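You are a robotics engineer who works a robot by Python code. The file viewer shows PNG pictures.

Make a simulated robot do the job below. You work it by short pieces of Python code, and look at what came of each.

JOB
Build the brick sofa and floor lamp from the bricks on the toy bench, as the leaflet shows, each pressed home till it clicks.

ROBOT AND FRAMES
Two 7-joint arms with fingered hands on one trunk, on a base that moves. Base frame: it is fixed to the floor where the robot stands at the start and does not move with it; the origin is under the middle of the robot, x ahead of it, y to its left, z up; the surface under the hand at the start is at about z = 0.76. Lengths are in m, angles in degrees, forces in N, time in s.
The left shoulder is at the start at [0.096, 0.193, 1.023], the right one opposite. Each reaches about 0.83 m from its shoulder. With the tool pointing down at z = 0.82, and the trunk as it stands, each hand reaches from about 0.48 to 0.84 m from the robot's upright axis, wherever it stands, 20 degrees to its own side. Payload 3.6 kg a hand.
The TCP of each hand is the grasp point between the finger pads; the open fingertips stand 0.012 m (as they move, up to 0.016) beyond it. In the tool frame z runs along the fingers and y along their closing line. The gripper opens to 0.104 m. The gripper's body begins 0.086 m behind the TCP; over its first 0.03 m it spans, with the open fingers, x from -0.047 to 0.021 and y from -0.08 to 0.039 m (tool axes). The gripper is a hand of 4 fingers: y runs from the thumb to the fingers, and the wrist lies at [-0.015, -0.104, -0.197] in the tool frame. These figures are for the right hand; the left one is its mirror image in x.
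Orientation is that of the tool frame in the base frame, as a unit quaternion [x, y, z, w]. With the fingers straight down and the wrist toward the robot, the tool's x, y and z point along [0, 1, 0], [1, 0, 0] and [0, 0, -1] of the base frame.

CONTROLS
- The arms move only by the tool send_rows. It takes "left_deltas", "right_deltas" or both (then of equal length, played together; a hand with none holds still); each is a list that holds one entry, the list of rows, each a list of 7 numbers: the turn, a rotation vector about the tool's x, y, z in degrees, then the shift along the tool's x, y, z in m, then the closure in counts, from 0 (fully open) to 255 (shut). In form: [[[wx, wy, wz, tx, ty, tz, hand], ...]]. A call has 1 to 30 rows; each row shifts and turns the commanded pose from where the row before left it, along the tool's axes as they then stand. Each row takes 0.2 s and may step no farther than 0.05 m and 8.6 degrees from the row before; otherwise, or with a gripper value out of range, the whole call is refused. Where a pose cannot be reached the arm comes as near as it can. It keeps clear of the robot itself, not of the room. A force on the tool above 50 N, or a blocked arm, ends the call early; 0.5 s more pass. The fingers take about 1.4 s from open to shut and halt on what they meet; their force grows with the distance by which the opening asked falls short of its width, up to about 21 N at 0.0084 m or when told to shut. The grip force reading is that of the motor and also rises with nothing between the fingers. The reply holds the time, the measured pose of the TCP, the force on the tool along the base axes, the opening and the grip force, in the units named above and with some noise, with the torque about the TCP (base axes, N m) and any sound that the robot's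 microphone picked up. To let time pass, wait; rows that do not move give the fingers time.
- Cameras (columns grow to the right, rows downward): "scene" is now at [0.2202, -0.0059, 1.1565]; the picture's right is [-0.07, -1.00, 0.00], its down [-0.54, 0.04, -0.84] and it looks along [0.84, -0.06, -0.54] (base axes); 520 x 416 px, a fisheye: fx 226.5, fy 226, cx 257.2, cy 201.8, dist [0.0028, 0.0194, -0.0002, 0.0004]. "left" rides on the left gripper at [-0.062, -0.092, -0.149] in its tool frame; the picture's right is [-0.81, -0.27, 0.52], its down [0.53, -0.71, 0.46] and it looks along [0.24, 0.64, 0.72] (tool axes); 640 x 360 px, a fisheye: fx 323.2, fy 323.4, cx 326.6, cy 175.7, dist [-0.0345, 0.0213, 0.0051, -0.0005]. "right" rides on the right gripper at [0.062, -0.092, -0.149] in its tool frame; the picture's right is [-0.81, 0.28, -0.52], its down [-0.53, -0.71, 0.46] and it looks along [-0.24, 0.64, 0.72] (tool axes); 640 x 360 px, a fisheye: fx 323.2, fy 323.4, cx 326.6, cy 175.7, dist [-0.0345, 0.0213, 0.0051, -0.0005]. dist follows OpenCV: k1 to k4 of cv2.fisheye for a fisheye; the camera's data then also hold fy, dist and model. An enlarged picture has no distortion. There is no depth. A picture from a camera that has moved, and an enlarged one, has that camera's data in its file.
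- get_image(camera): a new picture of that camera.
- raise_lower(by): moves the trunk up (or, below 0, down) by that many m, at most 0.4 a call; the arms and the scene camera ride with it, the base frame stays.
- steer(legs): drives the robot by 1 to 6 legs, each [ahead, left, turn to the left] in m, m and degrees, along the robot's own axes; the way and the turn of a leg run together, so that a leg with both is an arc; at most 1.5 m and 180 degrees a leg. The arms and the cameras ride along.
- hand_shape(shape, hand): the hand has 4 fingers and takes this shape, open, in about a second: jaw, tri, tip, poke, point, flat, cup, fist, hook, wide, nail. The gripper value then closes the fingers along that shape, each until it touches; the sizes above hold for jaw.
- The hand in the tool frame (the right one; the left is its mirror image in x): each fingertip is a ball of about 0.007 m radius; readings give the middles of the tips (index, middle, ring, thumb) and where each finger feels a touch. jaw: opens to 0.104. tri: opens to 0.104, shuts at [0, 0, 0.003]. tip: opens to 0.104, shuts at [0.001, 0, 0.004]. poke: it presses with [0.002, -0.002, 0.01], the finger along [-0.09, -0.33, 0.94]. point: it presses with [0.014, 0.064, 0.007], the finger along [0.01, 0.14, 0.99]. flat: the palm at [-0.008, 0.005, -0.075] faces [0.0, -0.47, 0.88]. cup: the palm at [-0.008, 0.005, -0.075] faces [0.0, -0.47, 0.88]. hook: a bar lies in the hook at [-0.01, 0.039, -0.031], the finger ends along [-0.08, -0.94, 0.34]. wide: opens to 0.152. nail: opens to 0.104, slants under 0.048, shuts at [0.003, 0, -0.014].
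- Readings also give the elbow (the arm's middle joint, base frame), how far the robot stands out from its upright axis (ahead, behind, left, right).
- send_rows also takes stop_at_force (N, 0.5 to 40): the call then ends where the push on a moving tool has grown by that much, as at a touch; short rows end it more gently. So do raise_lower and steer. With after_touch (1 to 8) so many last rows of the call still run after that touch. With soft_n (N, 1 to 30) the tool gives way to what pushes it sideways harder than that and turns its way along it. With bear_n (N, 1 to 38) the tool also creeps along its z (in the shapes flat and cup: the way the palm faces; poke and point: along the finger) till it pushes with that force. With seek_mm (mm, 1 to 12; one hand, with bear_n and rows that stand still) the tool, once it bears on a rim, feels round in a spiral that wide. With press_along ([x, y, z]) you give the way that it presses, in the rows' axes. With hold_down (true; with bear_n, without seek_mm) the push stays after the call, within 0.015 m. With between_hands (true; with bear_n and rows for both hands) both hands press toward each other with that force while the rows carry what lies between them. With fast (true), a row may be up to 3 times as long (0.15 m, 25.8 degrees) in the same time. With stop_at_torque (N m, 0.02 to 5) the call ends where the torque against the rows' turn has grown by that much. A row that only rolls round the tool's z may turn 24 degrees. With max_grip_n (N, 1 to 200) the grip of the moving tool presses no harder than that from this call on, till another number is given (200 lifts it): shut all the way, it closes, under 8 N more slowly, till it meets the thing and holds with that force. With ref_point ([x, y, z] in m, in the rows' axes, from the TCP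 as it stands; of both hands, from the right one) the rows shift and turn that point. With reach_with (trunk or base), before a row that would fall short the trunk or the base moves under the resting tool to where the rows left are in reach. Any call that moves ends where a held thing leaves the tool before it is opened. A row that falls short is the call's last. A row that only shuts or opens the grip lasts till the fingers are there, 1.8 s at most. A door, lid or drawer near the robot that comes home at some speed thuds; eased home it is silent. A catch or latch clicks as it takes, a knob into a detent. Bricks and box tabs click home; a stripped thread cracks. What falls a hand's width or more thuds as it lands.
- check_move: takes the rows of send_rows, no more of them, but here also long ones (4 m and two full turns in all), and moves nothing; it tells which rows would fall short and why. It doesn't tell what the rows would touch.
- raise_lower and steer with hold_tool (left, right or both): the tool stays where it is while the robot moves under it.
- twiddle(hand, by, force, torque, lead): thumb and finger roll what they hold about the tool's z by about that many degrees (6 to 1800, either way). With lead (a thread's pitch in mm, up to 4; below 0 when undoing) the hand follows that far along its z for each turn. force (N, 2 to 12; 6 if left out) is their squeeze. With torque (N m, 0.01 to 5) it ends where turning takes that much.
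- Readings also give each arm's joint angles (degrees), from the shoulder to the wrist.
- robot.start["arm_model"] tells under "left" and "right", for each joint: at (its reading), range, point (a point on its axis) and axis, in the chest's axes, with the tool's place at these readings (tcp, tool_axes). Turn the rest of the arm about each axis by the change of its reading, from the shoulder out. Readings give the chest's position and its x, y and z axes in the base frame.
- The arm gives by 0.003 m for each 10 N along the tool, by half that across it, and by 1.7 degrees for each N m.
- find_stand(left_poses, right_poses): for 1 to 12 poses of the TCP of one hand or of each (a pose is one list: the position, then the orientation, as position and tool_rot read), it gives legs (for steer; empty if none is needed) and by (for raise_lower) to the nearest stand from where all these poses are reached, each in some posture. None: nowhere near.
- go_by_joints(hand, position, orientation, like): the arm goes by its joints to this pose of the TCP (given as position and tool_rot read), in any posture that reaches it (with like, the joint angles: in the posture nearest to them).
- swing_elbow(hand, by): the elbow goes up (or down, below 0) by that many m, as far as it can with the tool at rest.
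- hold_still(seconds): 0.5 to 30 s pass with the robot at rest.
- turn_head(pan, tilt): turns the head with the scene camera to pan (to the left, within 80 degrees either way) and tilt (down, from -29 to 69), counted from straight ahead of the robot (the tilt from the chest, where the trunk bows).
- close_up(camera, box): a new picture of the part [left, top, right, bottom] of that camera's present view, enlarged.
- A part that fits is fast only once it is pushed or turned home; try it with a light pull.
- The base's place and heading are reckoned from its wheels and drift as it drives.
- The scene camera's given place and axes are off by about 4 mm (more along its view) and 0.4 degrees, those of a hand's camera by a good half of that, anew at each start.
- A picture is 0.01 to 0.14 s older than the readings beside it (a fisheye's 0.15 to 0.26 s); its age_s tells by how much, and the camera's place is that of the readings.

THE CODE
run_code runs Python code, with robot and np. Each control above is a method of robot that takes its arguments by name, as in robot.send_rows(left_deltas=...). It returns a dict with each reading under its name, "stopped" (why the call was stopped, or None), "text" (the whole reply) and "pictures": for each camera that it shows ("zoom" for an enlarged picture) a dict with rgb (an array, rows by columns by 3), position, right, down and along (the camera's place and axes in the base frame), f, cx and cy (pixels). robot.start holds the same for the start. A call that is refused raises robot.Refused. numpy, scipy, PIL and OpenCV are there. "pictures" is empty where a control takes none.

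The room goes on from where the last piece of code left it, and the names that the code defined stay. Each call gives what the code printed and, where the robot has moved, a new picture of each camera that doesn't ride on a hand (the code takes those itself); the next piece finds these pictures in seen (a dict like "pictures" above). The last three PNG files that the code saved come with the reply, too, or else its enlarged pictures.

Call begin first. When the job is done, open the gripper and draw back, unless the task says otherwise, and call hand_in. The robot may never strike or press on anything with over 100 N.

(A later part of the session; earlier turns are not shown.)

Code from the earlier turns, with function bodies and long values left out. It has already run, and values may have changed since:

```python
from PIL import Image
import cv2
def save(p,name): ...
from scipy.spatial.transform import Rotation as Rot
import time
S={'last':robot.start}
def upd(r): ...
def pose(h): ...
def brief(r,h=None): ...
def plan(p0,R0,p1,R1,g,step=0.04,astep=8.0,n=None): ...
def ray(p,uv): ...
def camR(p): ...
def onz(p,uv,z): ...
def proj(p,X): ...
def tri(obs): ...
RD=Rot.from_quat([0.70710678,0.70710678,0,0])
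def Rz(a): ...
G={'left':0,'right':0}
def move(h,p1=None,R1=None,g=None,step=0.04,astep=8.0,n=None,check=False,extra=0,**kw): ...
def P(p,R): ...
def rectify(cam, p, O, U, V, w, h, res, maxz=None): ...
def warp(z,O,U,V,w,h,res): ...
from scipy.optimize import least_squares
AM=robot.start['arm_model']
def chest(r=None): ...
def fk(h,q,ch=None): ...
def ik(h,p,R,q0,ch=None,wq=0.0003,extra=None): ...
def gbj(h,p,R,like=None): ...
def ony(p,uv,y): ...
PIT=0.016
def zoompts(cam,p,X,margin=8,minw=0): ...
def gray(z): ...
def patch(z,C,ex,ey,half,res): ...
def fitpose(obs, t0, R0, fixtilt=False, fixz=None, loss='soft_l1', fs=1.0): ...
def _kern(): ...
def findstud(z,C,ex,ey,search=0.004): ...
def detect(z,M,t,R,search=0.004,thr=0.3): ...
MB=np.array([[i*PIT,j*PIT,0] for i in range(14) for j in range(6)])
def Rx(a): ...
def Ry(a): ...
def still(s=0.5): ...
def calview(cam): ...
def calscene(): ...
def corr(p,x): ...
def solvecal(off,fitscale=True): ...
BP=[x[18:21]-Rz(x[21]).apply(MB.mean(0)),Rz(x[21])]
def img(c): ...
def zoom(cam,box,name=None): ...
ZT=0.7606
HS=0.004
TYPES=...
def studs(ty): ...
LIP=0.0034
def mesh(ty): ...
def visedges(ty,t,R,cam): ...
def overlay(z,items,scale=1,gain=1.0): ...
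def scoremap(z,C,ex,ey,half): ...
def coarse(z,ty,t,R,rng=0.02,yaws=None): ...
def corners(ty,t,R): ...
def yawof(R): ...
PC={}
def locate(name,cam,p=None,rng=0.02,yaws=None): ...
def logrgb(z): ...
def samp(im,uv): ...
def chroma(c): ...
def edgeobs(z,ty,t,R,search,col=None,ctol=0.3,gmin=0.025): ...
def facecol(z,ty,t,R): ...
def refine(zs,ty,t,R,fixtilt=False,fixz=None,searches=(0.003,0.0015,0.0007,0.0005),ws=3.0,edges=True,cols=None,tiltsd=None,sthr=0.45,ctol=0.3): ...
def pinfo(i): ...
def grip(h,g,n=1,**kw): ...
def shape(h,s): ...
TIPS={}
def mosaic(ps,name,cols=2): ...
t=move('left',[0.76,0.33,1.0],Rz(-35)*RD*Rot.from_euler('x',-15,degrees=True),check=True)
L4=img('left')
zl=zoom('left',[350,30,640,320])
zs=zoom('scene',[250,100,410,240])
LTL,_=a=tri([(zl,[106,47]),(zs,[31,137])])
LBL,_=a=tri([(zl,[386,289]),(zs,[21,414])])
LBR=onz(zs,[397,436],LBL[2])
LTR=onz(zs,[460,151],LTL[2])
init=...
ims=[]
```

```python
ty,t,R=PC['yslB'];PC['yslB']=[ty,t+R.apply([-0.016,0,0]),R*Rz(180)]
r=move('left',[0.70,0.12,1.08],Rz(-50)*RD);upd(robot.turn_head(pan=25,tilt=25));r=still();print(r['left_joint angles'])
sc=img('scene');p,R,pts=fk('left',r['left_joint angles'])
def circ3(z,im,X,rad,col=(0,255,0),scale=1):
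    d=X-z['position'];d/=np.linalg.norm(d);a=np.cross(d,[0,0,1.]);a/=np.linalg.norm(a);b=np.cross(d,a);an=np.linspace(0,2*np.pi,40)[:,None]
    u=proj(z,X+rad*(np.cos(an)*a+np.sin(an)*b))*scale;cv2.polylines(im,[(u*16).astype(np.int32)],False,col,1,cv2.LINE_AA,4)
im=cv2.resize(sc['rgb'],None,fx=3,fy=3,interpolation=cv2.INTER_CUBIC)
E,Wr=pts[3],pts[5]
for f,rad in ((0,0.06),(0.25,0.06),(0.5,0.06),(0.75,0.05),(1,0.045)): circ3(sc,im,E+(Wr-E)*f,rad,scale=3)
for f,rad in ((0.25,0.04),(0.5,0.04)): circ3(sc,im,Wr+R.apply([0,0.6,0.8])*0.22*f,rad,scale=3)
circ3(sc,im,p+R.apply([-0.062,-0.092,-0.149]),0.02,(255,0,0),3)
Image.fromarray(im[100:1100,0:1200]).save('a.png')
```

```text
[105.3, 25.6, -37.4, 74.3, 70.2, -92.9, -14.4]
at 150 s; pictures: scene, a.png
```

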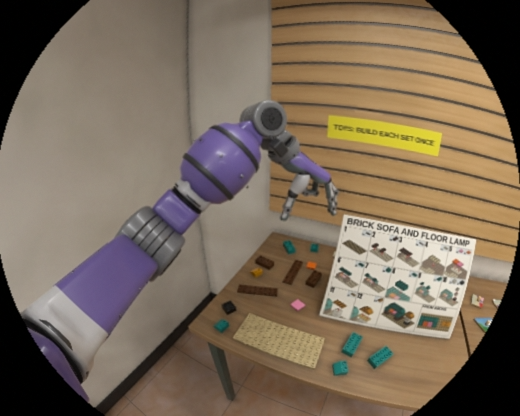

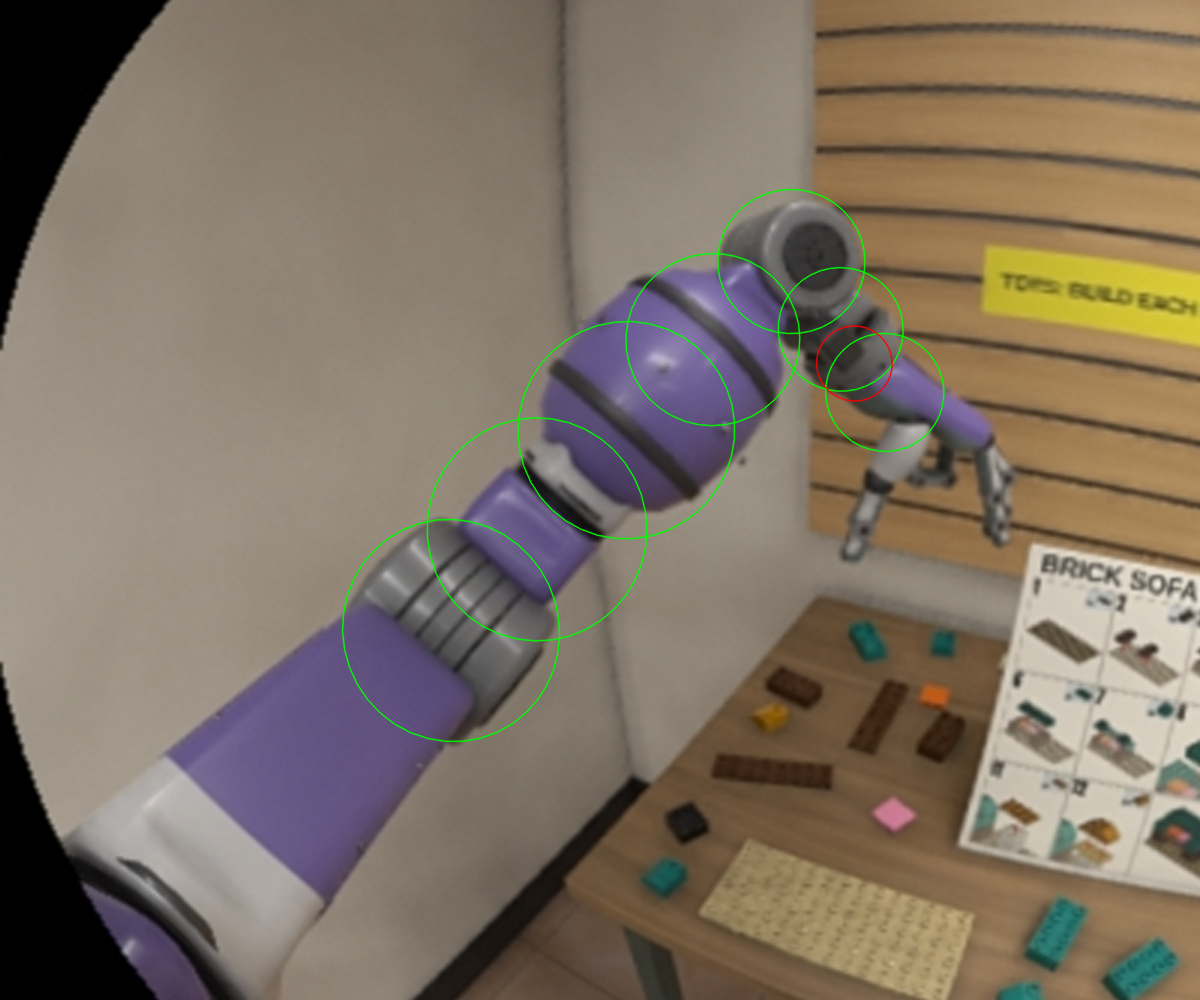

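```python
def rotm(a,th):
    K=np.array([[0,-a[2],a[1]],[a[2],0,-a[0]],[-a[1],a[0],0]]);return np.eye(3)+np.sin(th)*K+(1-np.cos(th))*K@K
AMN={h:dict(ax=[np.array(a)/np.linalg.norm(a) for a in AM[h]['axis']],pt=np.array(AM[h]['point']),at=np.array(AM[h]['at']),tcp=np.array(AM[h]['tcp']),T=Rot.from_matrix(np.array(AM[h]['tool_axes']).T).as_matrix(),rg=np.array(AM[h]['range'])) for h in AM}
def fkm(h,q,ch):
    m=AMN[h];c,C=ch;Rr=C.copy();t=c.copy();pts=np.zeros((7,3))
    for i in range(7):
        p=m['pt'][i];pts[i]=Rr@p+t;Ri=rotm(m['ax'][i],np.radians(q[i]-m['at'][i]));t=t+Rr@(p-Ri@p);Rr=Rr@Ri
    return Rr@m['tcp']+t,Rr@m['T'],pts
# hand spheres, right-hand tool frame (x,y,z,r), opening about 55 mm
HSPH=np.array([[-0.015,-0.071,-0.153,0.042],[-0.015,-0.045,-0.12,0.04],[-0.028,-0.015,-0.095,0.026],[0.0,-0.015,-0.095,0.026],[-0.028,0.015,-0.075,0.02],[0.003,0.015,-0.075,0.02],[0.062,-0.092,-0.149,0.024],[0.035,-0.083,-0.15,0.018],
 [0,-0.045,-0.07,0.022],[0,-0.046,-0.02,0.011],[0.009,0.046,-0.04,0.011],[-0.009,0.046,-0.04,0.011],[0.009,0.043,-0.015,0.009],[-0.009,0.043,-0.015,0.009],[-0.025,-0.005,-0.052,0.012]])
FF=np.array([0,0.25,0.5,0.62,0.72,0.85,1.0]);FR=np.array([0.06,0.047,0.056,0.063,0.059,0.04,0.046])
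def spheres(h,p,Rm,pts):
    Hs=HSPH[:,:3]*([-1,1,1] if h=='left' else [1,1,1]);Sh,E,W=pts[1],pts[3],pts[5]
    X=np.vstack([Sh+(E-Sh)*np.array([0.33,0.66])[:,None],E+(W-E)*FF[:,None],p+Hs@Rm.T])
    return X,np.concatenate([[0.065,0.06],FR,HSPH[:,3]])
def boxd(X,c,A,hs):
    q=abs((X-c)@A)-hs;return np.linalg.norm(np.maximum(q,0),axis=1)+np.minimum(q.max(1),0)
lu=(LBR-LBL)/np.linalg.norm(LBR-LBL);lv=(LTL-LBL);lv-=lu*(lv@lu);lv/=np.linalg.norm(lv);ln=np.cross(lu,lv)
if ln[0]<0: ln=-ln
OFF=np.zeros(3)
def obst(X):
    X=X-OFF
    d1=boxd(X,(LBL+LTR)/2+ln*0.003,np.stack([lu,lv,ln],1),np.array([0.21,0.15,0.004]))
    d2=boxd(X,np.array([0.829,-0.161,0.85]),np.eye(3),np.array([0.053,0.128,0.09]))
    d3=1.055+0.031*X[:,1]-X[:,0]
    d4=np.where(X[:,0]>0.42,X[:,2]-ZT,1)
    return np.stack([d1,d2,d3,d4],1)
def clear(h,q,ch):
    p,Rm,pts=fkm(h,q,ch);X,rad=spheres(h,p,Rm,pts);return obst(X)-rad[:,None]
def chestat(bx,by,hd,cz):
    xo=np.interp(cz,[1.0344,1.1652,1.2265,1.31],[0.0813,0.052,0.0407,0.025]);pit=np.interp(cz,[1.0344,1.1652,1.2265,1.31],[36.8,29.05,23.4,14])
    Z=rotm([0,0,1],np.radians(hd));return np.array([bx,by,cz])+Z@[xo,0,0],Z@rotm([0,1,0],np.radians(pit))
def reach(h,name,yaw,xmax=0.38,seed=0,tiltx=12,tilty=25,want=0.035):
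    ty,t,R=PC[name];tgt=t+[0,0,TYPES[ty][2]/2+0.008];rs=np.random.RandomState(seed);rg=AMN[h]['rg']
    def f(x):
        ch=chestat(xmax-0.13*abs(np.sin(np.radians(x[8]))),x[7],x[8],x[9]);p,Rm,pts=fkm(h,x[:7],ch)
        Rt=(Rz(yaw)*RD*Rot.from_euler('xy',x[10:12],degrees=True)).as_matrix()
        X,rad=spheres(h,p,Rm,pts);d=obst(X)-rad[:,None]
        return np.concatenate([(p-tgt)*300,Rot.from_matrix(Rm.T@Rt).as_rotvec()*30,np.maximum(want-d[:,:3],0).ravel()*30,np.maximum(0.004-d[:,3],0)*60,x[10:12]*0.008,[x[8]*0.002]])
    lo=np.r_[rg[:,0]+4,-0.8,-50,1.08,-tiltx,-tilty];hi=np.r_[rg[:,1]-4,0.25,50,1.28,tiltx,tilty];lo[3]=14
    x0=np.r_[rs.uniform(70,160),rs.uniform(0,50),rs.uniform(-140,-40),rs.uniform(20,70),rs.uniform(-100,140),rs.choice([-60,-60,60]),rs.uniform(-90,90),t[1]+(-0.1 if h=='left' else 0.1)+rs.uniform(-0.15,0.15),0,1.15,0,0]
    s=least_squares(f,np.clip(x0,lo+1e-3,hi-1e-3),bounds=(lo,hi),x_scale=[10]*7+[0.05,10,0.05,10,10],max_nfev=60);x=s.x
    ch=chestat(xmax-0.13*abs(np.sin(np.radians(x[8]))),x[7],x[8],x[9]);d=clear(h,x[:7],ch)
    return s.cost,x,np.linalg.norm(s.fun[:3])/300,d.min(0),fkm(h,x[:7],ch)[2]
t0=time.time()
for name,h,yaws in [('yplate','left',[-110.7,-20.7]),('yplate','right',[69.3,-20.7]),('white1','right',[87,-3]),('white1','left',[-93,-3])]:
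    for yaw in yaws:
        b=min([reach(h,name,yaw,seed=s) for s in range(4)],key=lambda a:a[0])
        print(name,h,yaw,'cost %.2f err %.4f'%(b[0],b[2]),'clr',b[3].round(3),'q',b[1][:7].round(0),'stand',b[1][7:].round(2),'elbow',b[4][3].round(2),'wrist',b[4][5].round(2))
print(time.time()-t0)
```

```text
yplate left -110.7 cost 0.10 err 0.0001 clr [0.03  0.024 0.032 0.01 ] q [ 98.  32. -63.  60. -74.  53.  98.] stand [  0.09 -29.95   1.08 -12.    19.51] elbow [0.78 0.21 0.96] wrist [0.98 0.   0.94]
yplate left -20.7 cost 1.91 err 0.0005 clr [0.004 0.013 0.015 0.003] q [  99.   38.  -66.   68. -108.   55. -135.] stand [  0.11 -35.4    1.08  12.   -25.  ] elbow [0.79 0.21 0.97] wrist [ 0.95 -0.03  0.96]
yplate right 69.3 cost 2.23 err 0.0005 clr [-0.001  0.001  0.019  0.007] q [ 109.   59. -143.   52.  -11.   37.  110.] stand [-0.18 49.75  1.22 12.    6.79] elbow [ 0.78 -0.3   1.17] wrist [ 0.98 -0.22  0.98]
yplate right -20.7 cost 3.34 err 0.0010 clr [-0.017  0.019  0.016  0.005] q [  95.   61. -143.   59.   84.  -41.   84.] stand [ -0.02  50.     1.28  12.   -17.04] elbow [ 0.76 -0.15  1.21] wrist [ 0.93 -0.08  0.98]
white1 right 87 cost 0.02 err 0.0001 clr [0.035 0.029 0.034 0.017] q [ 115.   15. -100.   62.  -53.   36.  123.] stand [ -0.39   8.16   1.09 -12.    -3.09] elbow [ 0.78 -0.58  1.03] wrist [ 0.96 -0.37  0.95]
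white1 right -3 cost 3.21 err 0.0011 clr [-0.003  0.007  0.017  0.009] q [  97.   38.  -65.   78. -130.   63.  -97.] stand [-0.48 35.32  1.08 12.   25.  ] elbow [ 0.78 -0.59  0.96] wrist [ 0.9  -0.33  0.97]
white1 left -93 cost 1.43 err 0.0004 clr [0.007 0.004 0.016 0.014] q [ 110.   58. -143.   51.  -14.   44.   89.] stand [ -0.2  -48.46   1.22  12.    -1.24] elbow [ 0.78 -0.08  1.17] wrist [ 0.99 -0.16  0.99]
white1 left -3 cost 4.44 err 0.0014 clr [-0.017  0.004  0.017  0.014] q [  98.   64. -143.   67. -103.   18. -104.] stand [ -0.26 -49.96   1.28  12.    -1.96] elbow [ 0.76 -0.11  1.23] wrist [ 0.91 -0.2   1.  ]
22.431414127349854
at 150 s; pictures: none, as the robot has not moved
```

```python
PC['base']=['base',BP[0]+BP[1].apply(MB.mean(0))-[0,0,0.0104],BP[1]]
WORLD=[np.zeros(3),Rz(0)]   # first frame -> present frame
_obst0=obst
def obst(X): return _obst0(WORLD[1].inv().apply(X-WORLD[0]))
def look(X):
    r=S['last'];c=np.array(r['chest position'])+[0.09,0,0.09];d=np.array(X)-c;hd=r['robot x, y, heading'][2]
    pan=np.clip(np.degrees(np.arctan2(d[1],d[0]))-hd,-79,79);tilt=np.clip(np.degrees(np.arctan2(-d[2],np.hypot(d[0],d[1]))),-28,68)
    upd(robot.turn_head(pan=float(pan),tilt=float(tilt)));still()
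BUILT=[];HELD={'left':None,'right':None}
def shiftworld(t0,R0,t1,R1):
    dR=Rz(yawof(R1)-yawof(R0));dt=t1-dR.apply(t0);dt[2]=0
    for n in PC:
        if n not in HELD.values(): PC[n][1]=dR.apply(PC[n][1])+dt;PC[n][2]=dR*PC[n][2]
    WORLD[0]=dR.apply(WORLD[0])+dt;WORLD[1]=dR*WORLD[1]
def basefit(z,search=0.0065):
    ty,t,R=PC['base'];M=studs('base')
    m,u,s=detect(z,M,t,R,search=search,thr=0.6)
    if len(m)<6: return None
    t,R,e=fitpose([(z,m,u)],t,R,fs=0.15,fixtilt=True,loss='cauchy',fixz=t[2] if len(m)<20 else None)
    m,u,s=detect(z,M,t,R,search=0.001,thr=0.6);t,R,e=fitpose([(z,m,u)],t,R,fs=0.15,loss='cauchy',fixtilt=True)
    return t,R,len(m),float(np.median(abs(e)))
def reloc(turn=True):
    if turn: look(PC['base'][1])
    p=img('scene');z=zoompts('scene',p,corners(*PC['base']),margin=6);ty,t0,R0=PC['base']
    t,R,n,e=basefit(z);print('reloc',(t-t0)*1000,round(yawof(R)-yawof(R0),2),n,round(e,2));shiftworld(t0,R0,t,R);return z
def drive(x,y,hd=0,rel=True):
    bx,by,bh=S['last']['robot x, y, heading'];d=Rz(-bh).apply([x-bx,y-by,0]);legs=[]
    if abs(hd-bh)<3: legs=[[float(d[0]),float(d[1]),float(hd-bh)]]
    else: legs=[[float(d[0]),float(d[1]),0],[0,0,float(hd-bh)]]
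    r=upd(robot.steer(legs=legs));print('base',r['robot x, y, heading'],r['stopped']);return r
def go(h,p=None,R=None,tol=0.0008,it=2,**kw):
    if p is None:p=pose(h)[0]
    if R is None:R=pose(h)[1]
    p=np.array(p,float);r=move(h,p,R,**kw)
    if r['stopped']: return r
    r=still()
    for _ in range(it):
        p0,R0=pose(h)
        if np.linalg.norm(p0-p)<tol and np.degrees((R0.inv()*R).magnitude())<0.35: break
        if np.linalg.norm(p0-p)>0.012: print('FAR from goal',p0,p);break
        move(h,p,R);r=still()
    return r
def gw(w): return float(np.clip(255*(1-w/0.104),0,255))
def clr(h):
    d=clear(h,S['last'][h+'_joint angles'],chest());return d.min(0).round(3)
shape('left','tri')
r=move('left',[0.58,0.3,0.95],Rz(-60)*RD)
drive(0.28,0.05,0);z=reloc()
t=move('left',PC['brownA'][1]+[0,0,0.08],Rz(-101.8)*RD,check=True)
```

```text
base [0.2719, 0.0504, -0.1] None
reloc [-0.6393 -0.5328 -0.2957] -0.01 78 0.03
every row is in reach
left fingertips at the last pose, as now bent (base frame): [[0.828, 0.234, 0.838], [0.843, 0.229, 0.837], [0.873, 0.29, 0.896], [0.859, 0.347, 0.84]]
at 161 s; pictures: scene, 313_zoom.png
```

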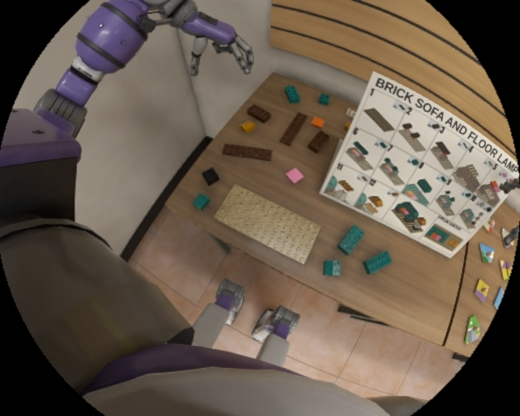

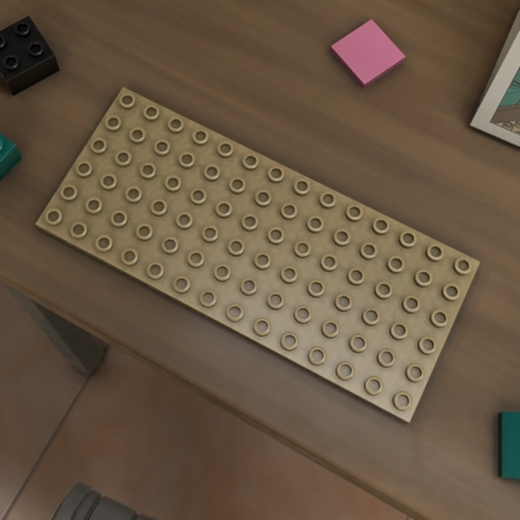

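```python
print(clr('right'),clr('left'),pose('right')[0])
def rel(x,y,z):
    bx,by,bh=S['last']['robot x, y, heading'];return Rz(bh).apply([x,y,z])+[bx,by,0]
t=move('right',rel(0.30,-0.36,0.97),Rz(20)*RD,check=True)
if 'every' in t['text']: r=move('right',rel(0.30,-0.36,0.97),Rz(20)*RD);print(r['right_joint angles'],r['stands out'])
def measure(name,cams,fix=True,searches=(0.002,0.001,0.0005),store=True,**kw):
    ty,t,R=PC[name];zs=[]
    for c in cams:
        p=img(c);zs.append(zoompts(c,p,corners(ty,t,R),margin=10,minw=p['rgb'].shape[1]/6))
    t1,R1,i=refine(zs,ty,t,R,fixtilt=fix,fixz=t[2] if fix else None,searches=searches,**kw)
    print(name,t1,'d',((t1-t)*1000).round(2),'rpy',R1.as_euler('xyz',degrees=True).round(2),pinfo(i))
    if store: PC[name]=[ty,t1,R1]
    return zs,(ty,t1,R1)
r=go('left',PC['brownA'][1]+[0,0,0.07],Rz(-101.8)*RD,g=gw(0.088));print(r['left_joint angles'],r['left_position'],r['left_fingertips'])
zs,m=measure('brownA',['left'],searches=(0.004,0.002,0.001,0.0005));mosaic([overlay(zs[0],[m],gain=1.5),img('left')],'a.png')
```

```text
[0.05  0.064 0.265 0.241] [0.246 0.332 0.23  0.194] [ 0.7215 -0.3104  0.9976]
every row is in reach
right fingertips at the last pose, as now bent (base frame): [[0.624, -0.283, 0.966], [0.631, -0.299, 0.965], [0.574, -0.336, 1.024], [0.516, -0.331, 0.967]]
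[92.9, 127.4, -72.8, 142.0, 99.8, -38.2, -5.8] [0.56, 0.261, 0.527, 0.524]
[86.2, 31.4, -37.9, 50.6, 84.5, -98.2, -93.1] [0.8492, 0.2904, 0.832] [[-0.0082, 0.0512, 0.0042], [0.0083, 0.0511, 0.0041], [0.0251, -0.0072, -0.0563], [-0.0005, -0.0509, 0.0027]]
brownA [0.8538 0.2867 0.7606] d [ 5.91 -3.06  0.  ] rpy [  0.     0.   -88.59] {'ne': [16], 'ns': [0], 'med': 1.08, 'inl': 0.5}
at 168 s; pictures: scene, a.png
```

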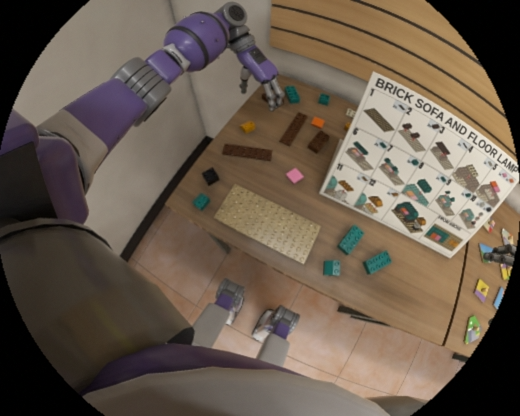

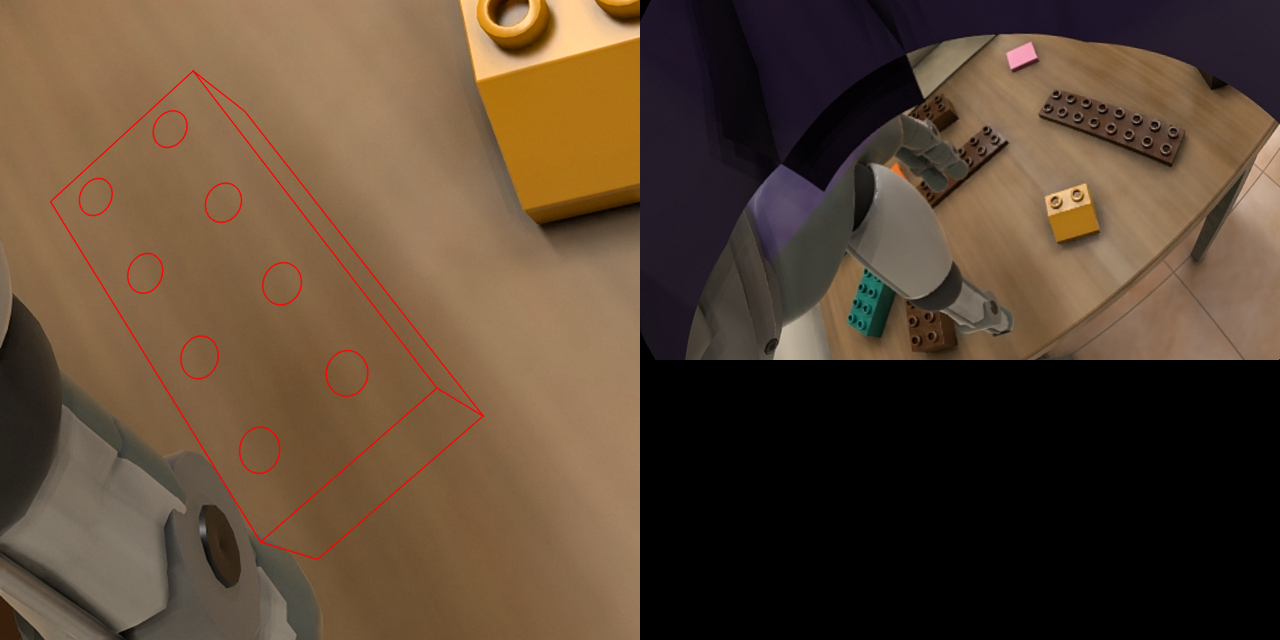

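```python
p=img('left');s=img('scene');print(p['position'],pose('left')[0])
z=zoom('scene',[215,60,345,190])
mosaic([overlay(p,list(PC.values()),scale=1.5),overlay(z,list(PC.values()),gain=1.3)],'a.png');print(PC['brownA'][1],PC['yslA'][1])
```

```text
[0.8057 0.3932 0.9809] [0.8492 0.2904 0.832 ]
[0.8538 0.2867 0.7606] [0.7906 0.2965 0.7606]
at 168 s; pictures: a.png
```

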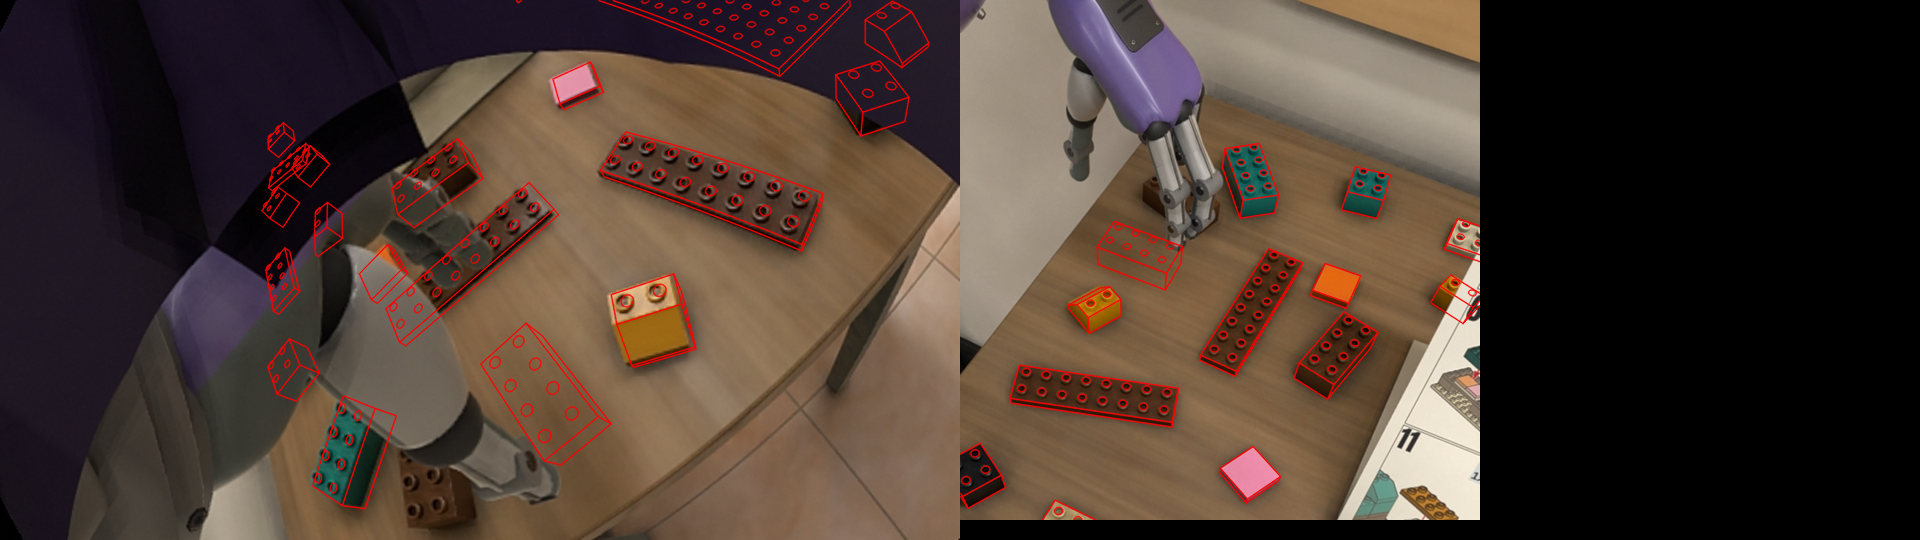

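```python
r=go('left',[0.84,0.31,0.90],Rz(-60)*RD);print(r['left_joint angles'],r['left_contact_force'])
s=img('scene');X=onz(z,[222,195],ZT+0.019);X[2]=ZT;print(X)
PC['brownA']=['b24',X,Rz(-100)];z1=locate('brownA','scene',s,rng=0.025)
mosaic([overlay(z1,list(PC.values()),gain=1.3),overlay(img('left'),list(PC.values()))],'a.png')
```

```text
[74.0, 46.6, -28.0, 85.5, 81.4, -82.0, -40.9] [0.4, 0.4, 0.1]
[0.9229 0.2804 0.7606]
brownA [0.925  0.2825 0.7606] -108.1 8 0.67 0.07
at 173 s; pictures: scene, a.png
```

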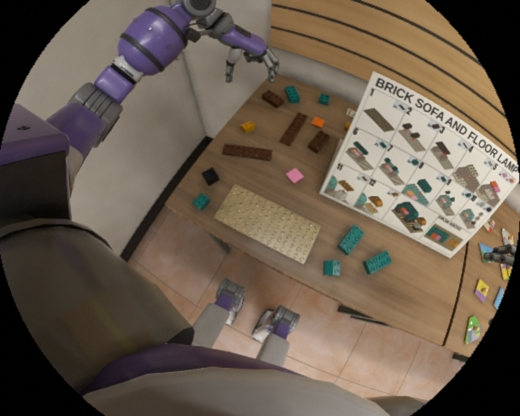

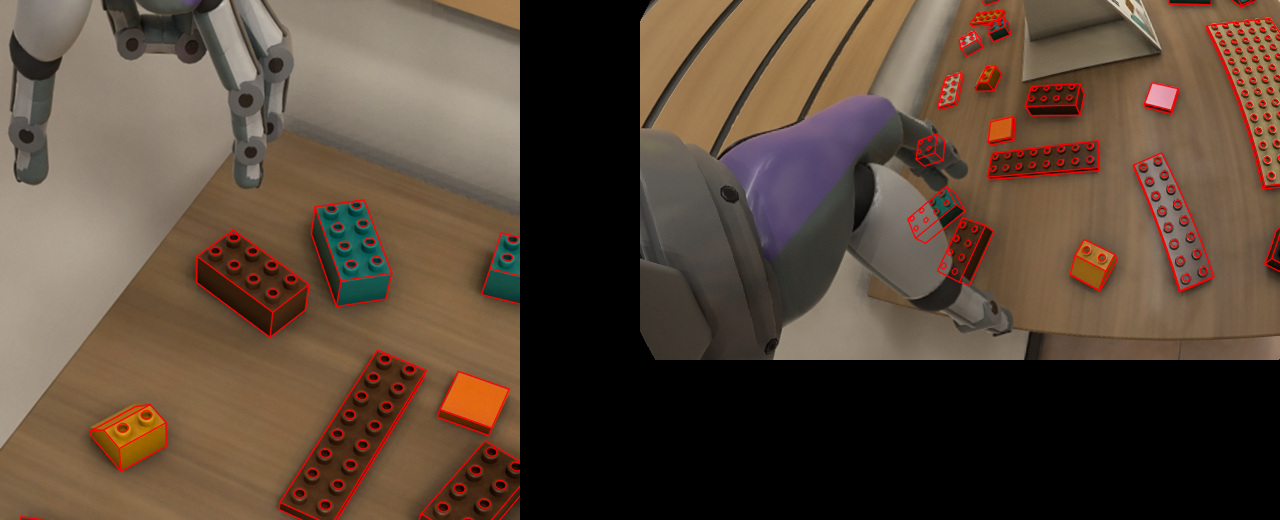

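```python
def piece_dist(X,name,pp=None):
    ty,t,R=pp or PC[name];nx,ny,H=TYPES[ty];Rm=R.as_matrix();L=(X-t)@Rm
    d=boxd(L,np.array([0,0,H/2]),np.eye(3),np.array([nx*PIT/2,ny*PIT/2,H/2]))
    if ty=='s22': d=np.maximum(d,(L[:,0]+L[:,2]-H)/np.sqrt(2))
    for m in studs(ty):
        q=np.stack([np.hypot(*(L[:,:2]-m[:2]).T)-0.00465,L[:,2]-m[2]],1);q[:,1]=np.maximum(q[:,1],m[2]-HS-L[:,2])
        d=np.minimum(d,np.linalg.norm(np.maximum(q,0),axis=1)+np.minimum(q.max(1),0))
    return d
def fingers(p,R,w,tri=True):
    y=w/2+0.007;L=[]
    for x in ((-0.009,0.009) if tri else (0,)): L+=[[x,y,0.0037,0.007],[x,y+0.002,-0.007,0.0075],[x,y+0.004,-0.018,0.009],[x,y+0.008,-0.038,0.01]]
    L+=[[0,-y,0.003,0.007],[0,-y-0.006,-0.006,0.008],[0,-y-0.012,-0.016,0.01],[0,-y-0.016,-0.035,0.011]]
    L=np.array(L);return p+R.apply(L[:,:3]),L[:,3]
def froom(p,R,w,skip=(),tri=True):
    X,r=fingers(np.array(p),R,w,tri);d={n:round(float((piece_dist(X,n)-r).min())*1000,1) for n in PC if n not in skip}
    return dict(sorted(d.items(),key=lambda a:a[1])[:3])
ty,t,R=PC['brownA'];Rg=Rz(yawof(R)+90)*RD
print(froom(t+[0,0,0.0165],Rg,0.052))
move('left',t+[0,0,0.06],Rg,check=True)
r=go('left',t+[0,0,0.06],Rg,g=gw(0.052));print(r['left_joint angles'],r['left_position'],r['left_fingertips'],clr('left'))
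zs,m=measure('brownA',['left'],searches=(0.004,0.002,0.001,0.0005),store=False);mosaic([overlay(zs[0],[m],gain=1.5),overlay(img('left'),list(PC.values()))],'a.png')
```

```text
{'tealC': 9.1, 'brownA': 10.0, 'yslA': 61.6}
every row is in reach
left fingertips at the last pose, as now bent (base frame): [[0.97, 0.26, 0.816], [0.975, 0.274, 0.816], [0.925, 0.309, 0.876], [0.875, 0.299, 0.817]]
[72.3, 33.8, -33.2, 77.2, 46.1, -64.8, 1.2] [0.9261, 0.2822, 0.8203] [[-0.0089, 0.0332, 0.0035], [0.008, 0.0333, 0.0033], [0.0251, -0.0066, -0.0552], [0.0001, -0.0336, 0.0033]] [0.178 0.262 0.08  0.065]
brownA [0.9256 0.2832 0.7606] d [0.56 0.64 0.  ] rpy [   0.      0.   -108.06] {'ne': [220], 'ns': [7], 'med': 0.44, 'inl': 0.67}
at 177 s; pictures: scene, a.png
```

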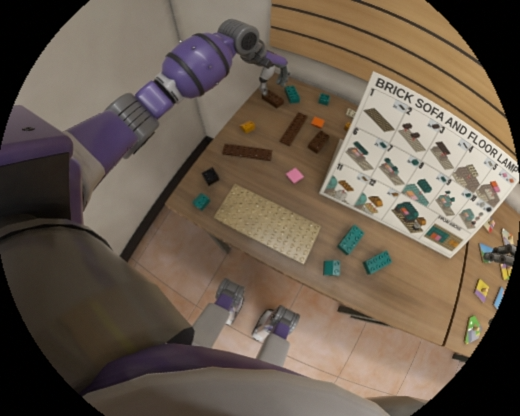

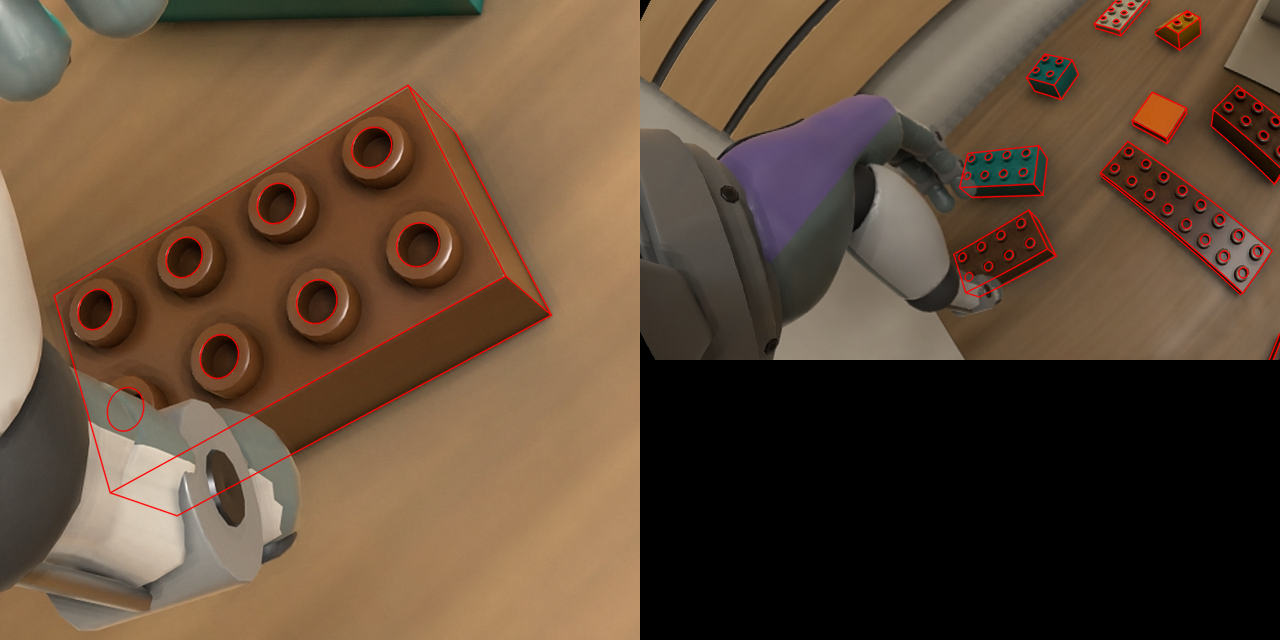

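```python
z=zs[0];ty,t,R=m;mm,u,s=detect(z,studs(ty),t,R,search=0.001,thr=0.5);t,R,e=fitpose([(z,mm,u)],t,R,fixtilt=True);print(t,e.std())
E=edgeobs(z,ty,t,R,0.0008)
def f(x):
    M=E[:,:3].copy();a,b=0.0319,0.0159
    M[:,0]*=(0.032-x[0])/a;M[:,1]=np.sign(M[:,1])*np.where(abs(M[:,1])>0.0158,0.016-x[0],abs(M[:,1]));M[:,2]=M[:,2]/0.0192*x[2]+0.0232-x[1]-x[2]
    return ((proj(z,t+R.apply(M))-E[:,3:5])*E[:,5:7]).sum(1)
s=least_squares(f,[0.0001,0.004,0.0192],loss='cauchy',f_scale=0.5,x_scale=0.001);print('inset, stud, height',s.x*1000,np.median(abs(s.fun)))
PC['brownA']=list(m);ty,t,R=m
r=go('left',t+[0,0,0.0165],Rg,step=0.015);print(r['left_position'],r['left_contact_force'])
r=grip('left',255,1);r=still();print(r['text'])
mosaic([img('left'),zoompts('left',img('left'),corners(*PC['brownA']))],'a.png')
```

```text
[0.9252 0.283  0.7609] 0.08264492555539564
inset, stud, height [ 0.343   4.0776 19.046 ] 0.12792661399766941
[0.9251, 0.2836, 0.7773] [0.6, 0.3, -0.3]
clock: 182.4
left_position: [0.9252, 0.2834, 0.7769]
left_tool_rot: [0.81, 0.587, -0.003, 0.001]
left_contact_force: [0.2, -0.5, 1.4]
left_mean force: [0.33, -0.47, 1.01]
left_wrist_torque: [-0.01, 0.01, -0.03]
left_grip_width: 0.0234
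left_grasp_force: 21.1
left_shape: tri
left_fingertips: [[-0.0079, 0.0177, 0.0046], [0.0094, 0.0184, 0.0042], [0.0251, -0.0072, -0.0623], [-0.0003, -0.0227, 0.0025]]
left_touch: [[-0.0071, 0.0145, 0.0038], [0.0096, 0.0134, 0.0042], -, [-0.0007, -0.0177, 0.0036]]
left_joint angles: [70.1, 31.8, -33.7, 71.3, 45.7, -59.0, -2.0]
left_elbow: [0.5505, 0.3976, 0.9628]
right_position: [0.5735, -0.3094, 0.9703]
right_tool_rot: [0.575, 0.818, -0.001, 0.002]
right_contact_force: [-1.0, 0.4, -0.3]
right_mean force: [-0.18, 0.52, 0.02]
right_wrist_torque: [0.04, -0.03, 0.0]
right_grip_width: 0.102
right_grasp_force: 0.0
right_shape: tri
right_fingertips: [[0.0077, 0.0577, 0.0032], [-0.0092, 0.059, 0.0036], [-0.0244, -0.007, -0.0548], [-0.0005, -0.0598, 0.0022]]
right_joint angles: [92.8, 127.2, -72.6, 141.9, 99.9, -38.4, -5.6]
right_elbow: [0.206, -0.4086, 1.236]
trunk travel left (down, up): [-0.389, 0.147]
robot x, y, heading: [0.2724, 0.0505, -0.1]
stands out: [0.706, 0.261, 0.418, 0.524]
chest position: [0.3335, 0.0496, 1.1647]
chest axes: [[0.8738, -0.0014, -0.4864], [0.0016, 1.0, 0.0], [0.4864, -0.0008, 0.8738]]
head pan, tilt: [27.5, 68.0]
at 182 s; pictures: scene, a.png
```

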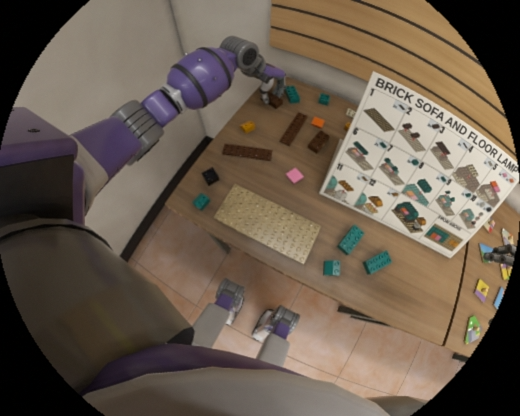

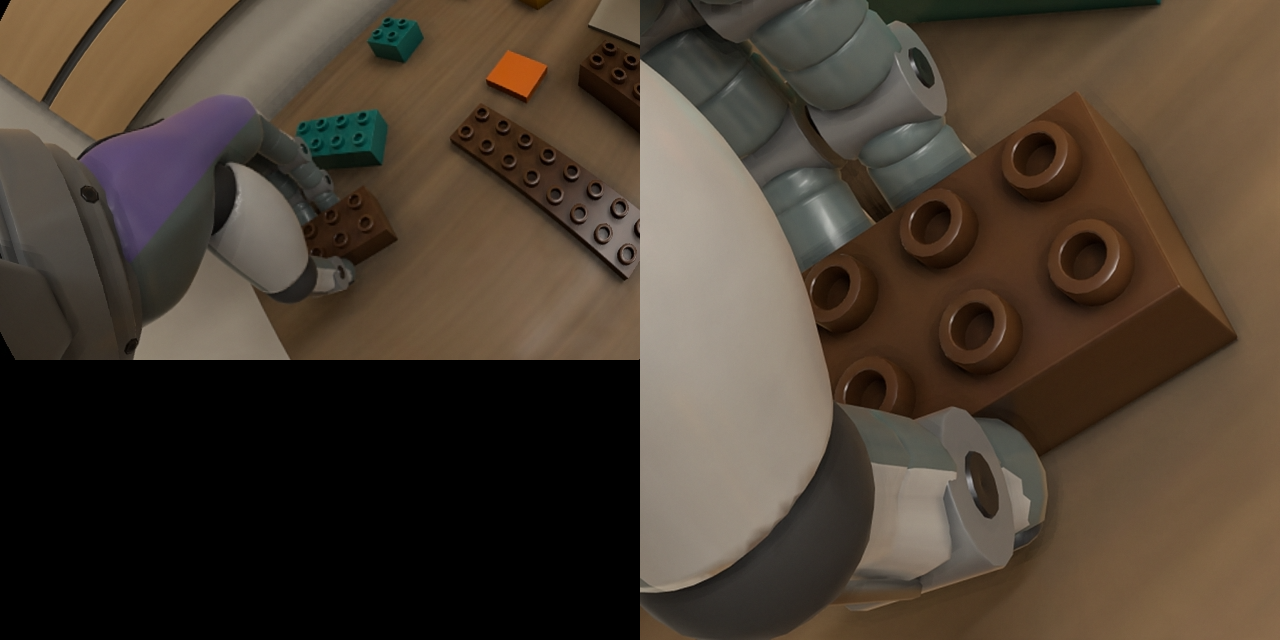

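```python
INS=0.00028
def mesh(ty):
    nx,ny,H=TYPES[ty];a=nx*PIT/2-INS;b=ny*PIT/2-INS
    prof=[(-a,0),(a,0),(a,LIP),(0,H),(-a,H)] if ty=='s22' else [(-a,0),(a,0),(a,H),(-a,H)]
    n=len(prof);V=np.array([[x,-b,z] for x,z in prof]+[[x,b,z] for x,z in prof])
    F=[list(range(n)),list(range(2*n-1,n-1,-1))]+[[i,i+n,(i+1)%n+n,(i+1)%n] for i in range(n)]
    c=V.mean(0);N=[]
    for f in F:
        nn=np.cross(V[f[1]]-V[f[0]],V[f[2]]-V[f[1]]);nn/=np.linalg.norm(nn)
        N.append(nn if nn@(V[f[0]]-c)>0 else -nn)
    return V,F,N
INH={}
def attach(h,name):
    p,R=pose(h);ty,t,Rp=PC[name];INH[h]=(R.inv().apply(t-p),R.inv()*Rp);HELD[h]=name
def sync(h):
    if HELD[h]:
        p,R=pose(h);PC[HELD[h]][1]=p+R.apply(INH[h][0]);PC[HELD[h]][2]=R*INH[h][1]
def inhand(h,cams=None,searches=(0.003,0.0015,0.0007,0.0004),**kw):
    sync(h);n=HELD[h];zs,m=measure(n,cams or [h],fix=False,searches=searches,**kw);attach(h,n)
    print(' in hand',(INH[h][0]*1000).round(2),(RD*INH[h][1]).as_euler('xyz',degrees=True).round(2));return zs,m
attach('left','brownA');zs,m=inhand('left')
r=go('left',pose('left')[0]+[0,0,0.07],step=0.015)
zs,m=inhand('left');mosaic([overlay(zs[0],[m],gain=1.5)],'a.png');print(r['left_mean force'])
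```

```text
brownA [0.9166 0.2851 0.7657] d [-8.98  1.88  5.07] rpy [ -15.38    1.15 -105.23] {'ne': [145], 'ns': [0], 'med': 0.56, 'inl': 0.69}
 in hand [-1.02 -8.65 11.25] [-15.25   1.48 -87.09]
brownA [0.9168 0.284  0.837 ] d [ 0.37 -0.15  1.78] rpy [ -15.09    0.37 -105.57] {'ne': [122], 'ns': [0], 'med': 0.42, 'inl': 0.69}
 in hand [-1.07 -8.25  9.47] [-15.31   0.84 -87.5 ]
[-0.09, 0.06, 0.26]
at 187 s; pictures: scene, a.png
```

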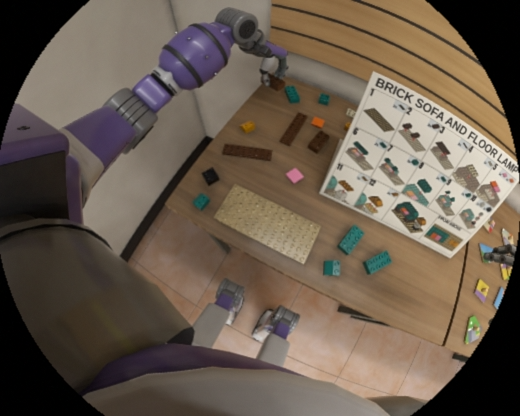

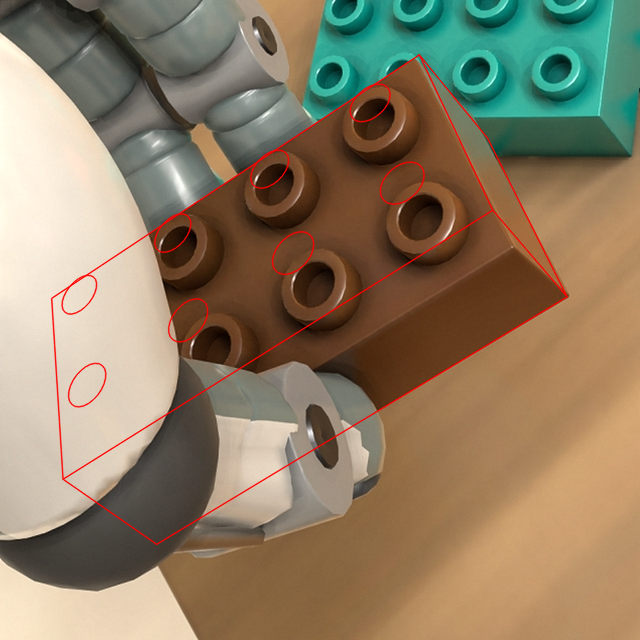

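```python
def edgescore(z,ty,t,R):
    L=logrgb(z);sc=0;n=0
    for a,b,cs in visedges(ty,t,R,z['position']):
        k=max(3,int(np.linalg.norm(b-a)/0.002));M=a+np.linspace(0.08,0.92,k)[:,None]*(b-a);u=proj(z,t+R.apply(M));d=u[-1]-u[0]
        if np.linalg.norm(d)<4: continue
        d/=np.linalg.norm(d);nn=np.array([-d[1],d[0]]);w=max(1.5,0.0005*z['f']/np.linalg.norm(t-z['position']))
        g=np.linalg.norm(samp(L,u+nn*w)-samp(L,u-nn*w),axis=1);sc+=np.minimum(g,0.3).sum();n+=k
    return sc/n
def prefit(zs,ty,t,R,rng=0.006):
    if ty=='t22':
        for st,k,da in ((0.001,int(rng/0.001),3),(0.0005,2,1.5)):
            c=[(sum(edgescore(z,ty,t+[a*st,b*st,0],Rz(w)*R) for z in zs),a,b,w) for a in range(-k,k+1) for b in range(-k,k+1) for w in (-da,0,da)]
            _,a,b,w=max(c);t=t+[a*st,b*st,0];R=Rz(w)*R
        return t,R
    obs=[(z,)+detect(z,studs(ty),t,R,search=rng,thr=0.5)[:2] for z in zs];obs=[o for o in obs if len(o[1])]
    if not obs: print('NO STUDS');return t,R
    def f(x):
        tt=t+x[:3];RR=Rot.from_rotvec(x[3:])*R
        return np.concatenate([(proj(z,tt+RR.apply(m))-u).ravel() for z,m,u in obs]+[x[:2]/0.02,[x[2]/0.002],x[3:5]/0.03,[x[5]/0.2]])
    x=least_squares(f,np.zeros(6),loss='soft_l1',f_scale=1,x_scale=[.001]*3+[.02]*3).x
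    return t+x[:3],Rot.from_rotvec(x[3:])*R
def shots(name,cams,extra=None,margin=10):
    zs=[]
    for c in cams:
        p=img(c);X=corners(*PC[name])
        if extra is not None: X=np.vstack([X,extra])
        zs.append(zoompts(c,p,X,margin=margin,minw=p['rgb'].shape[1]/6))
    return zs
def measure(name,cams,fix=True,searches=(0.0015,0.0007,0.0004),store=True,rng=0.006,zs=None,**kw):
    ty,t,R=PC[name];zs=zs or shots(name,cams)
    t1,R1=prefit(zs,ty,t,R,rng) if rng else (t,R)
    t1,R1,i=refine(zs,ty,t1,R1,fixtilt=fix,fixz=t[2] if fix else None,searches=searches,**kw)
    print(name,t1,'d',((t1-t)*1000).round(2),'rpy',R1.as_euler('xyz',degrees=True).round(2),pinfo(i))
    if store: PC[name]=[ty,t1,R1]
    return zs,(ty,t1,R1)
def inhand(h,cams=None,**kw):
    sync(h);n=HELD[h];zs,m=measure(n,cams or [h],fix=False,**kw);attach(h,n)
    print(' in hand',(INH[h][0]*1000).round(2),(RD*INH[h][1]).as_euler('xyz',degrees=True).round(2));return zs,m
INH['left']=(np.array([0,-0.002,0.0165]),RD.inv()*Rz(-90))
zs,m=inhand('left');zs,m=inhand('left');zs2,m2=inhand('left',edges=False,store=False);mosaic([overlay(zs[0],[m],gain=1.5)],'a.png')
```

```text
brownA [0.9221 0.2832 0.8312] d [-1.    0.24  1.2 ] rpy [   0.19   -0.64 -106.43] {'ne': [151], 'ns': [6], 'med': 0.18, 'inl': 0.93}
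 in hand [-0.09 -3.02 15.3 ] [ -0.04  -0.18 -88.36]
brownA [0.922  0.2832 0.8313] d [-0.08 -0.02  0.07] rpy [   0.17   -0.65 -106.43] {'ne': [152], 'ns': [6], 'med': 0.19, 'inl': 0.93}
 in hand [-0.13 -3.09 15.22] [ -0.06  -0.18 -88.36]
brownA [0.9215 0.2833 0.832 ] d [-0.59  0.09  0.76] rpy [  -0.3   -0.4 -106.3] {'ne': [0], 'ns': [6], 'med': 0.1, 'inl': 1.0}
 in hand [-0.13 -3.09 15.22] [ -0.06  -0.18 -88.36]
at 187 s; pictures: a.png
```

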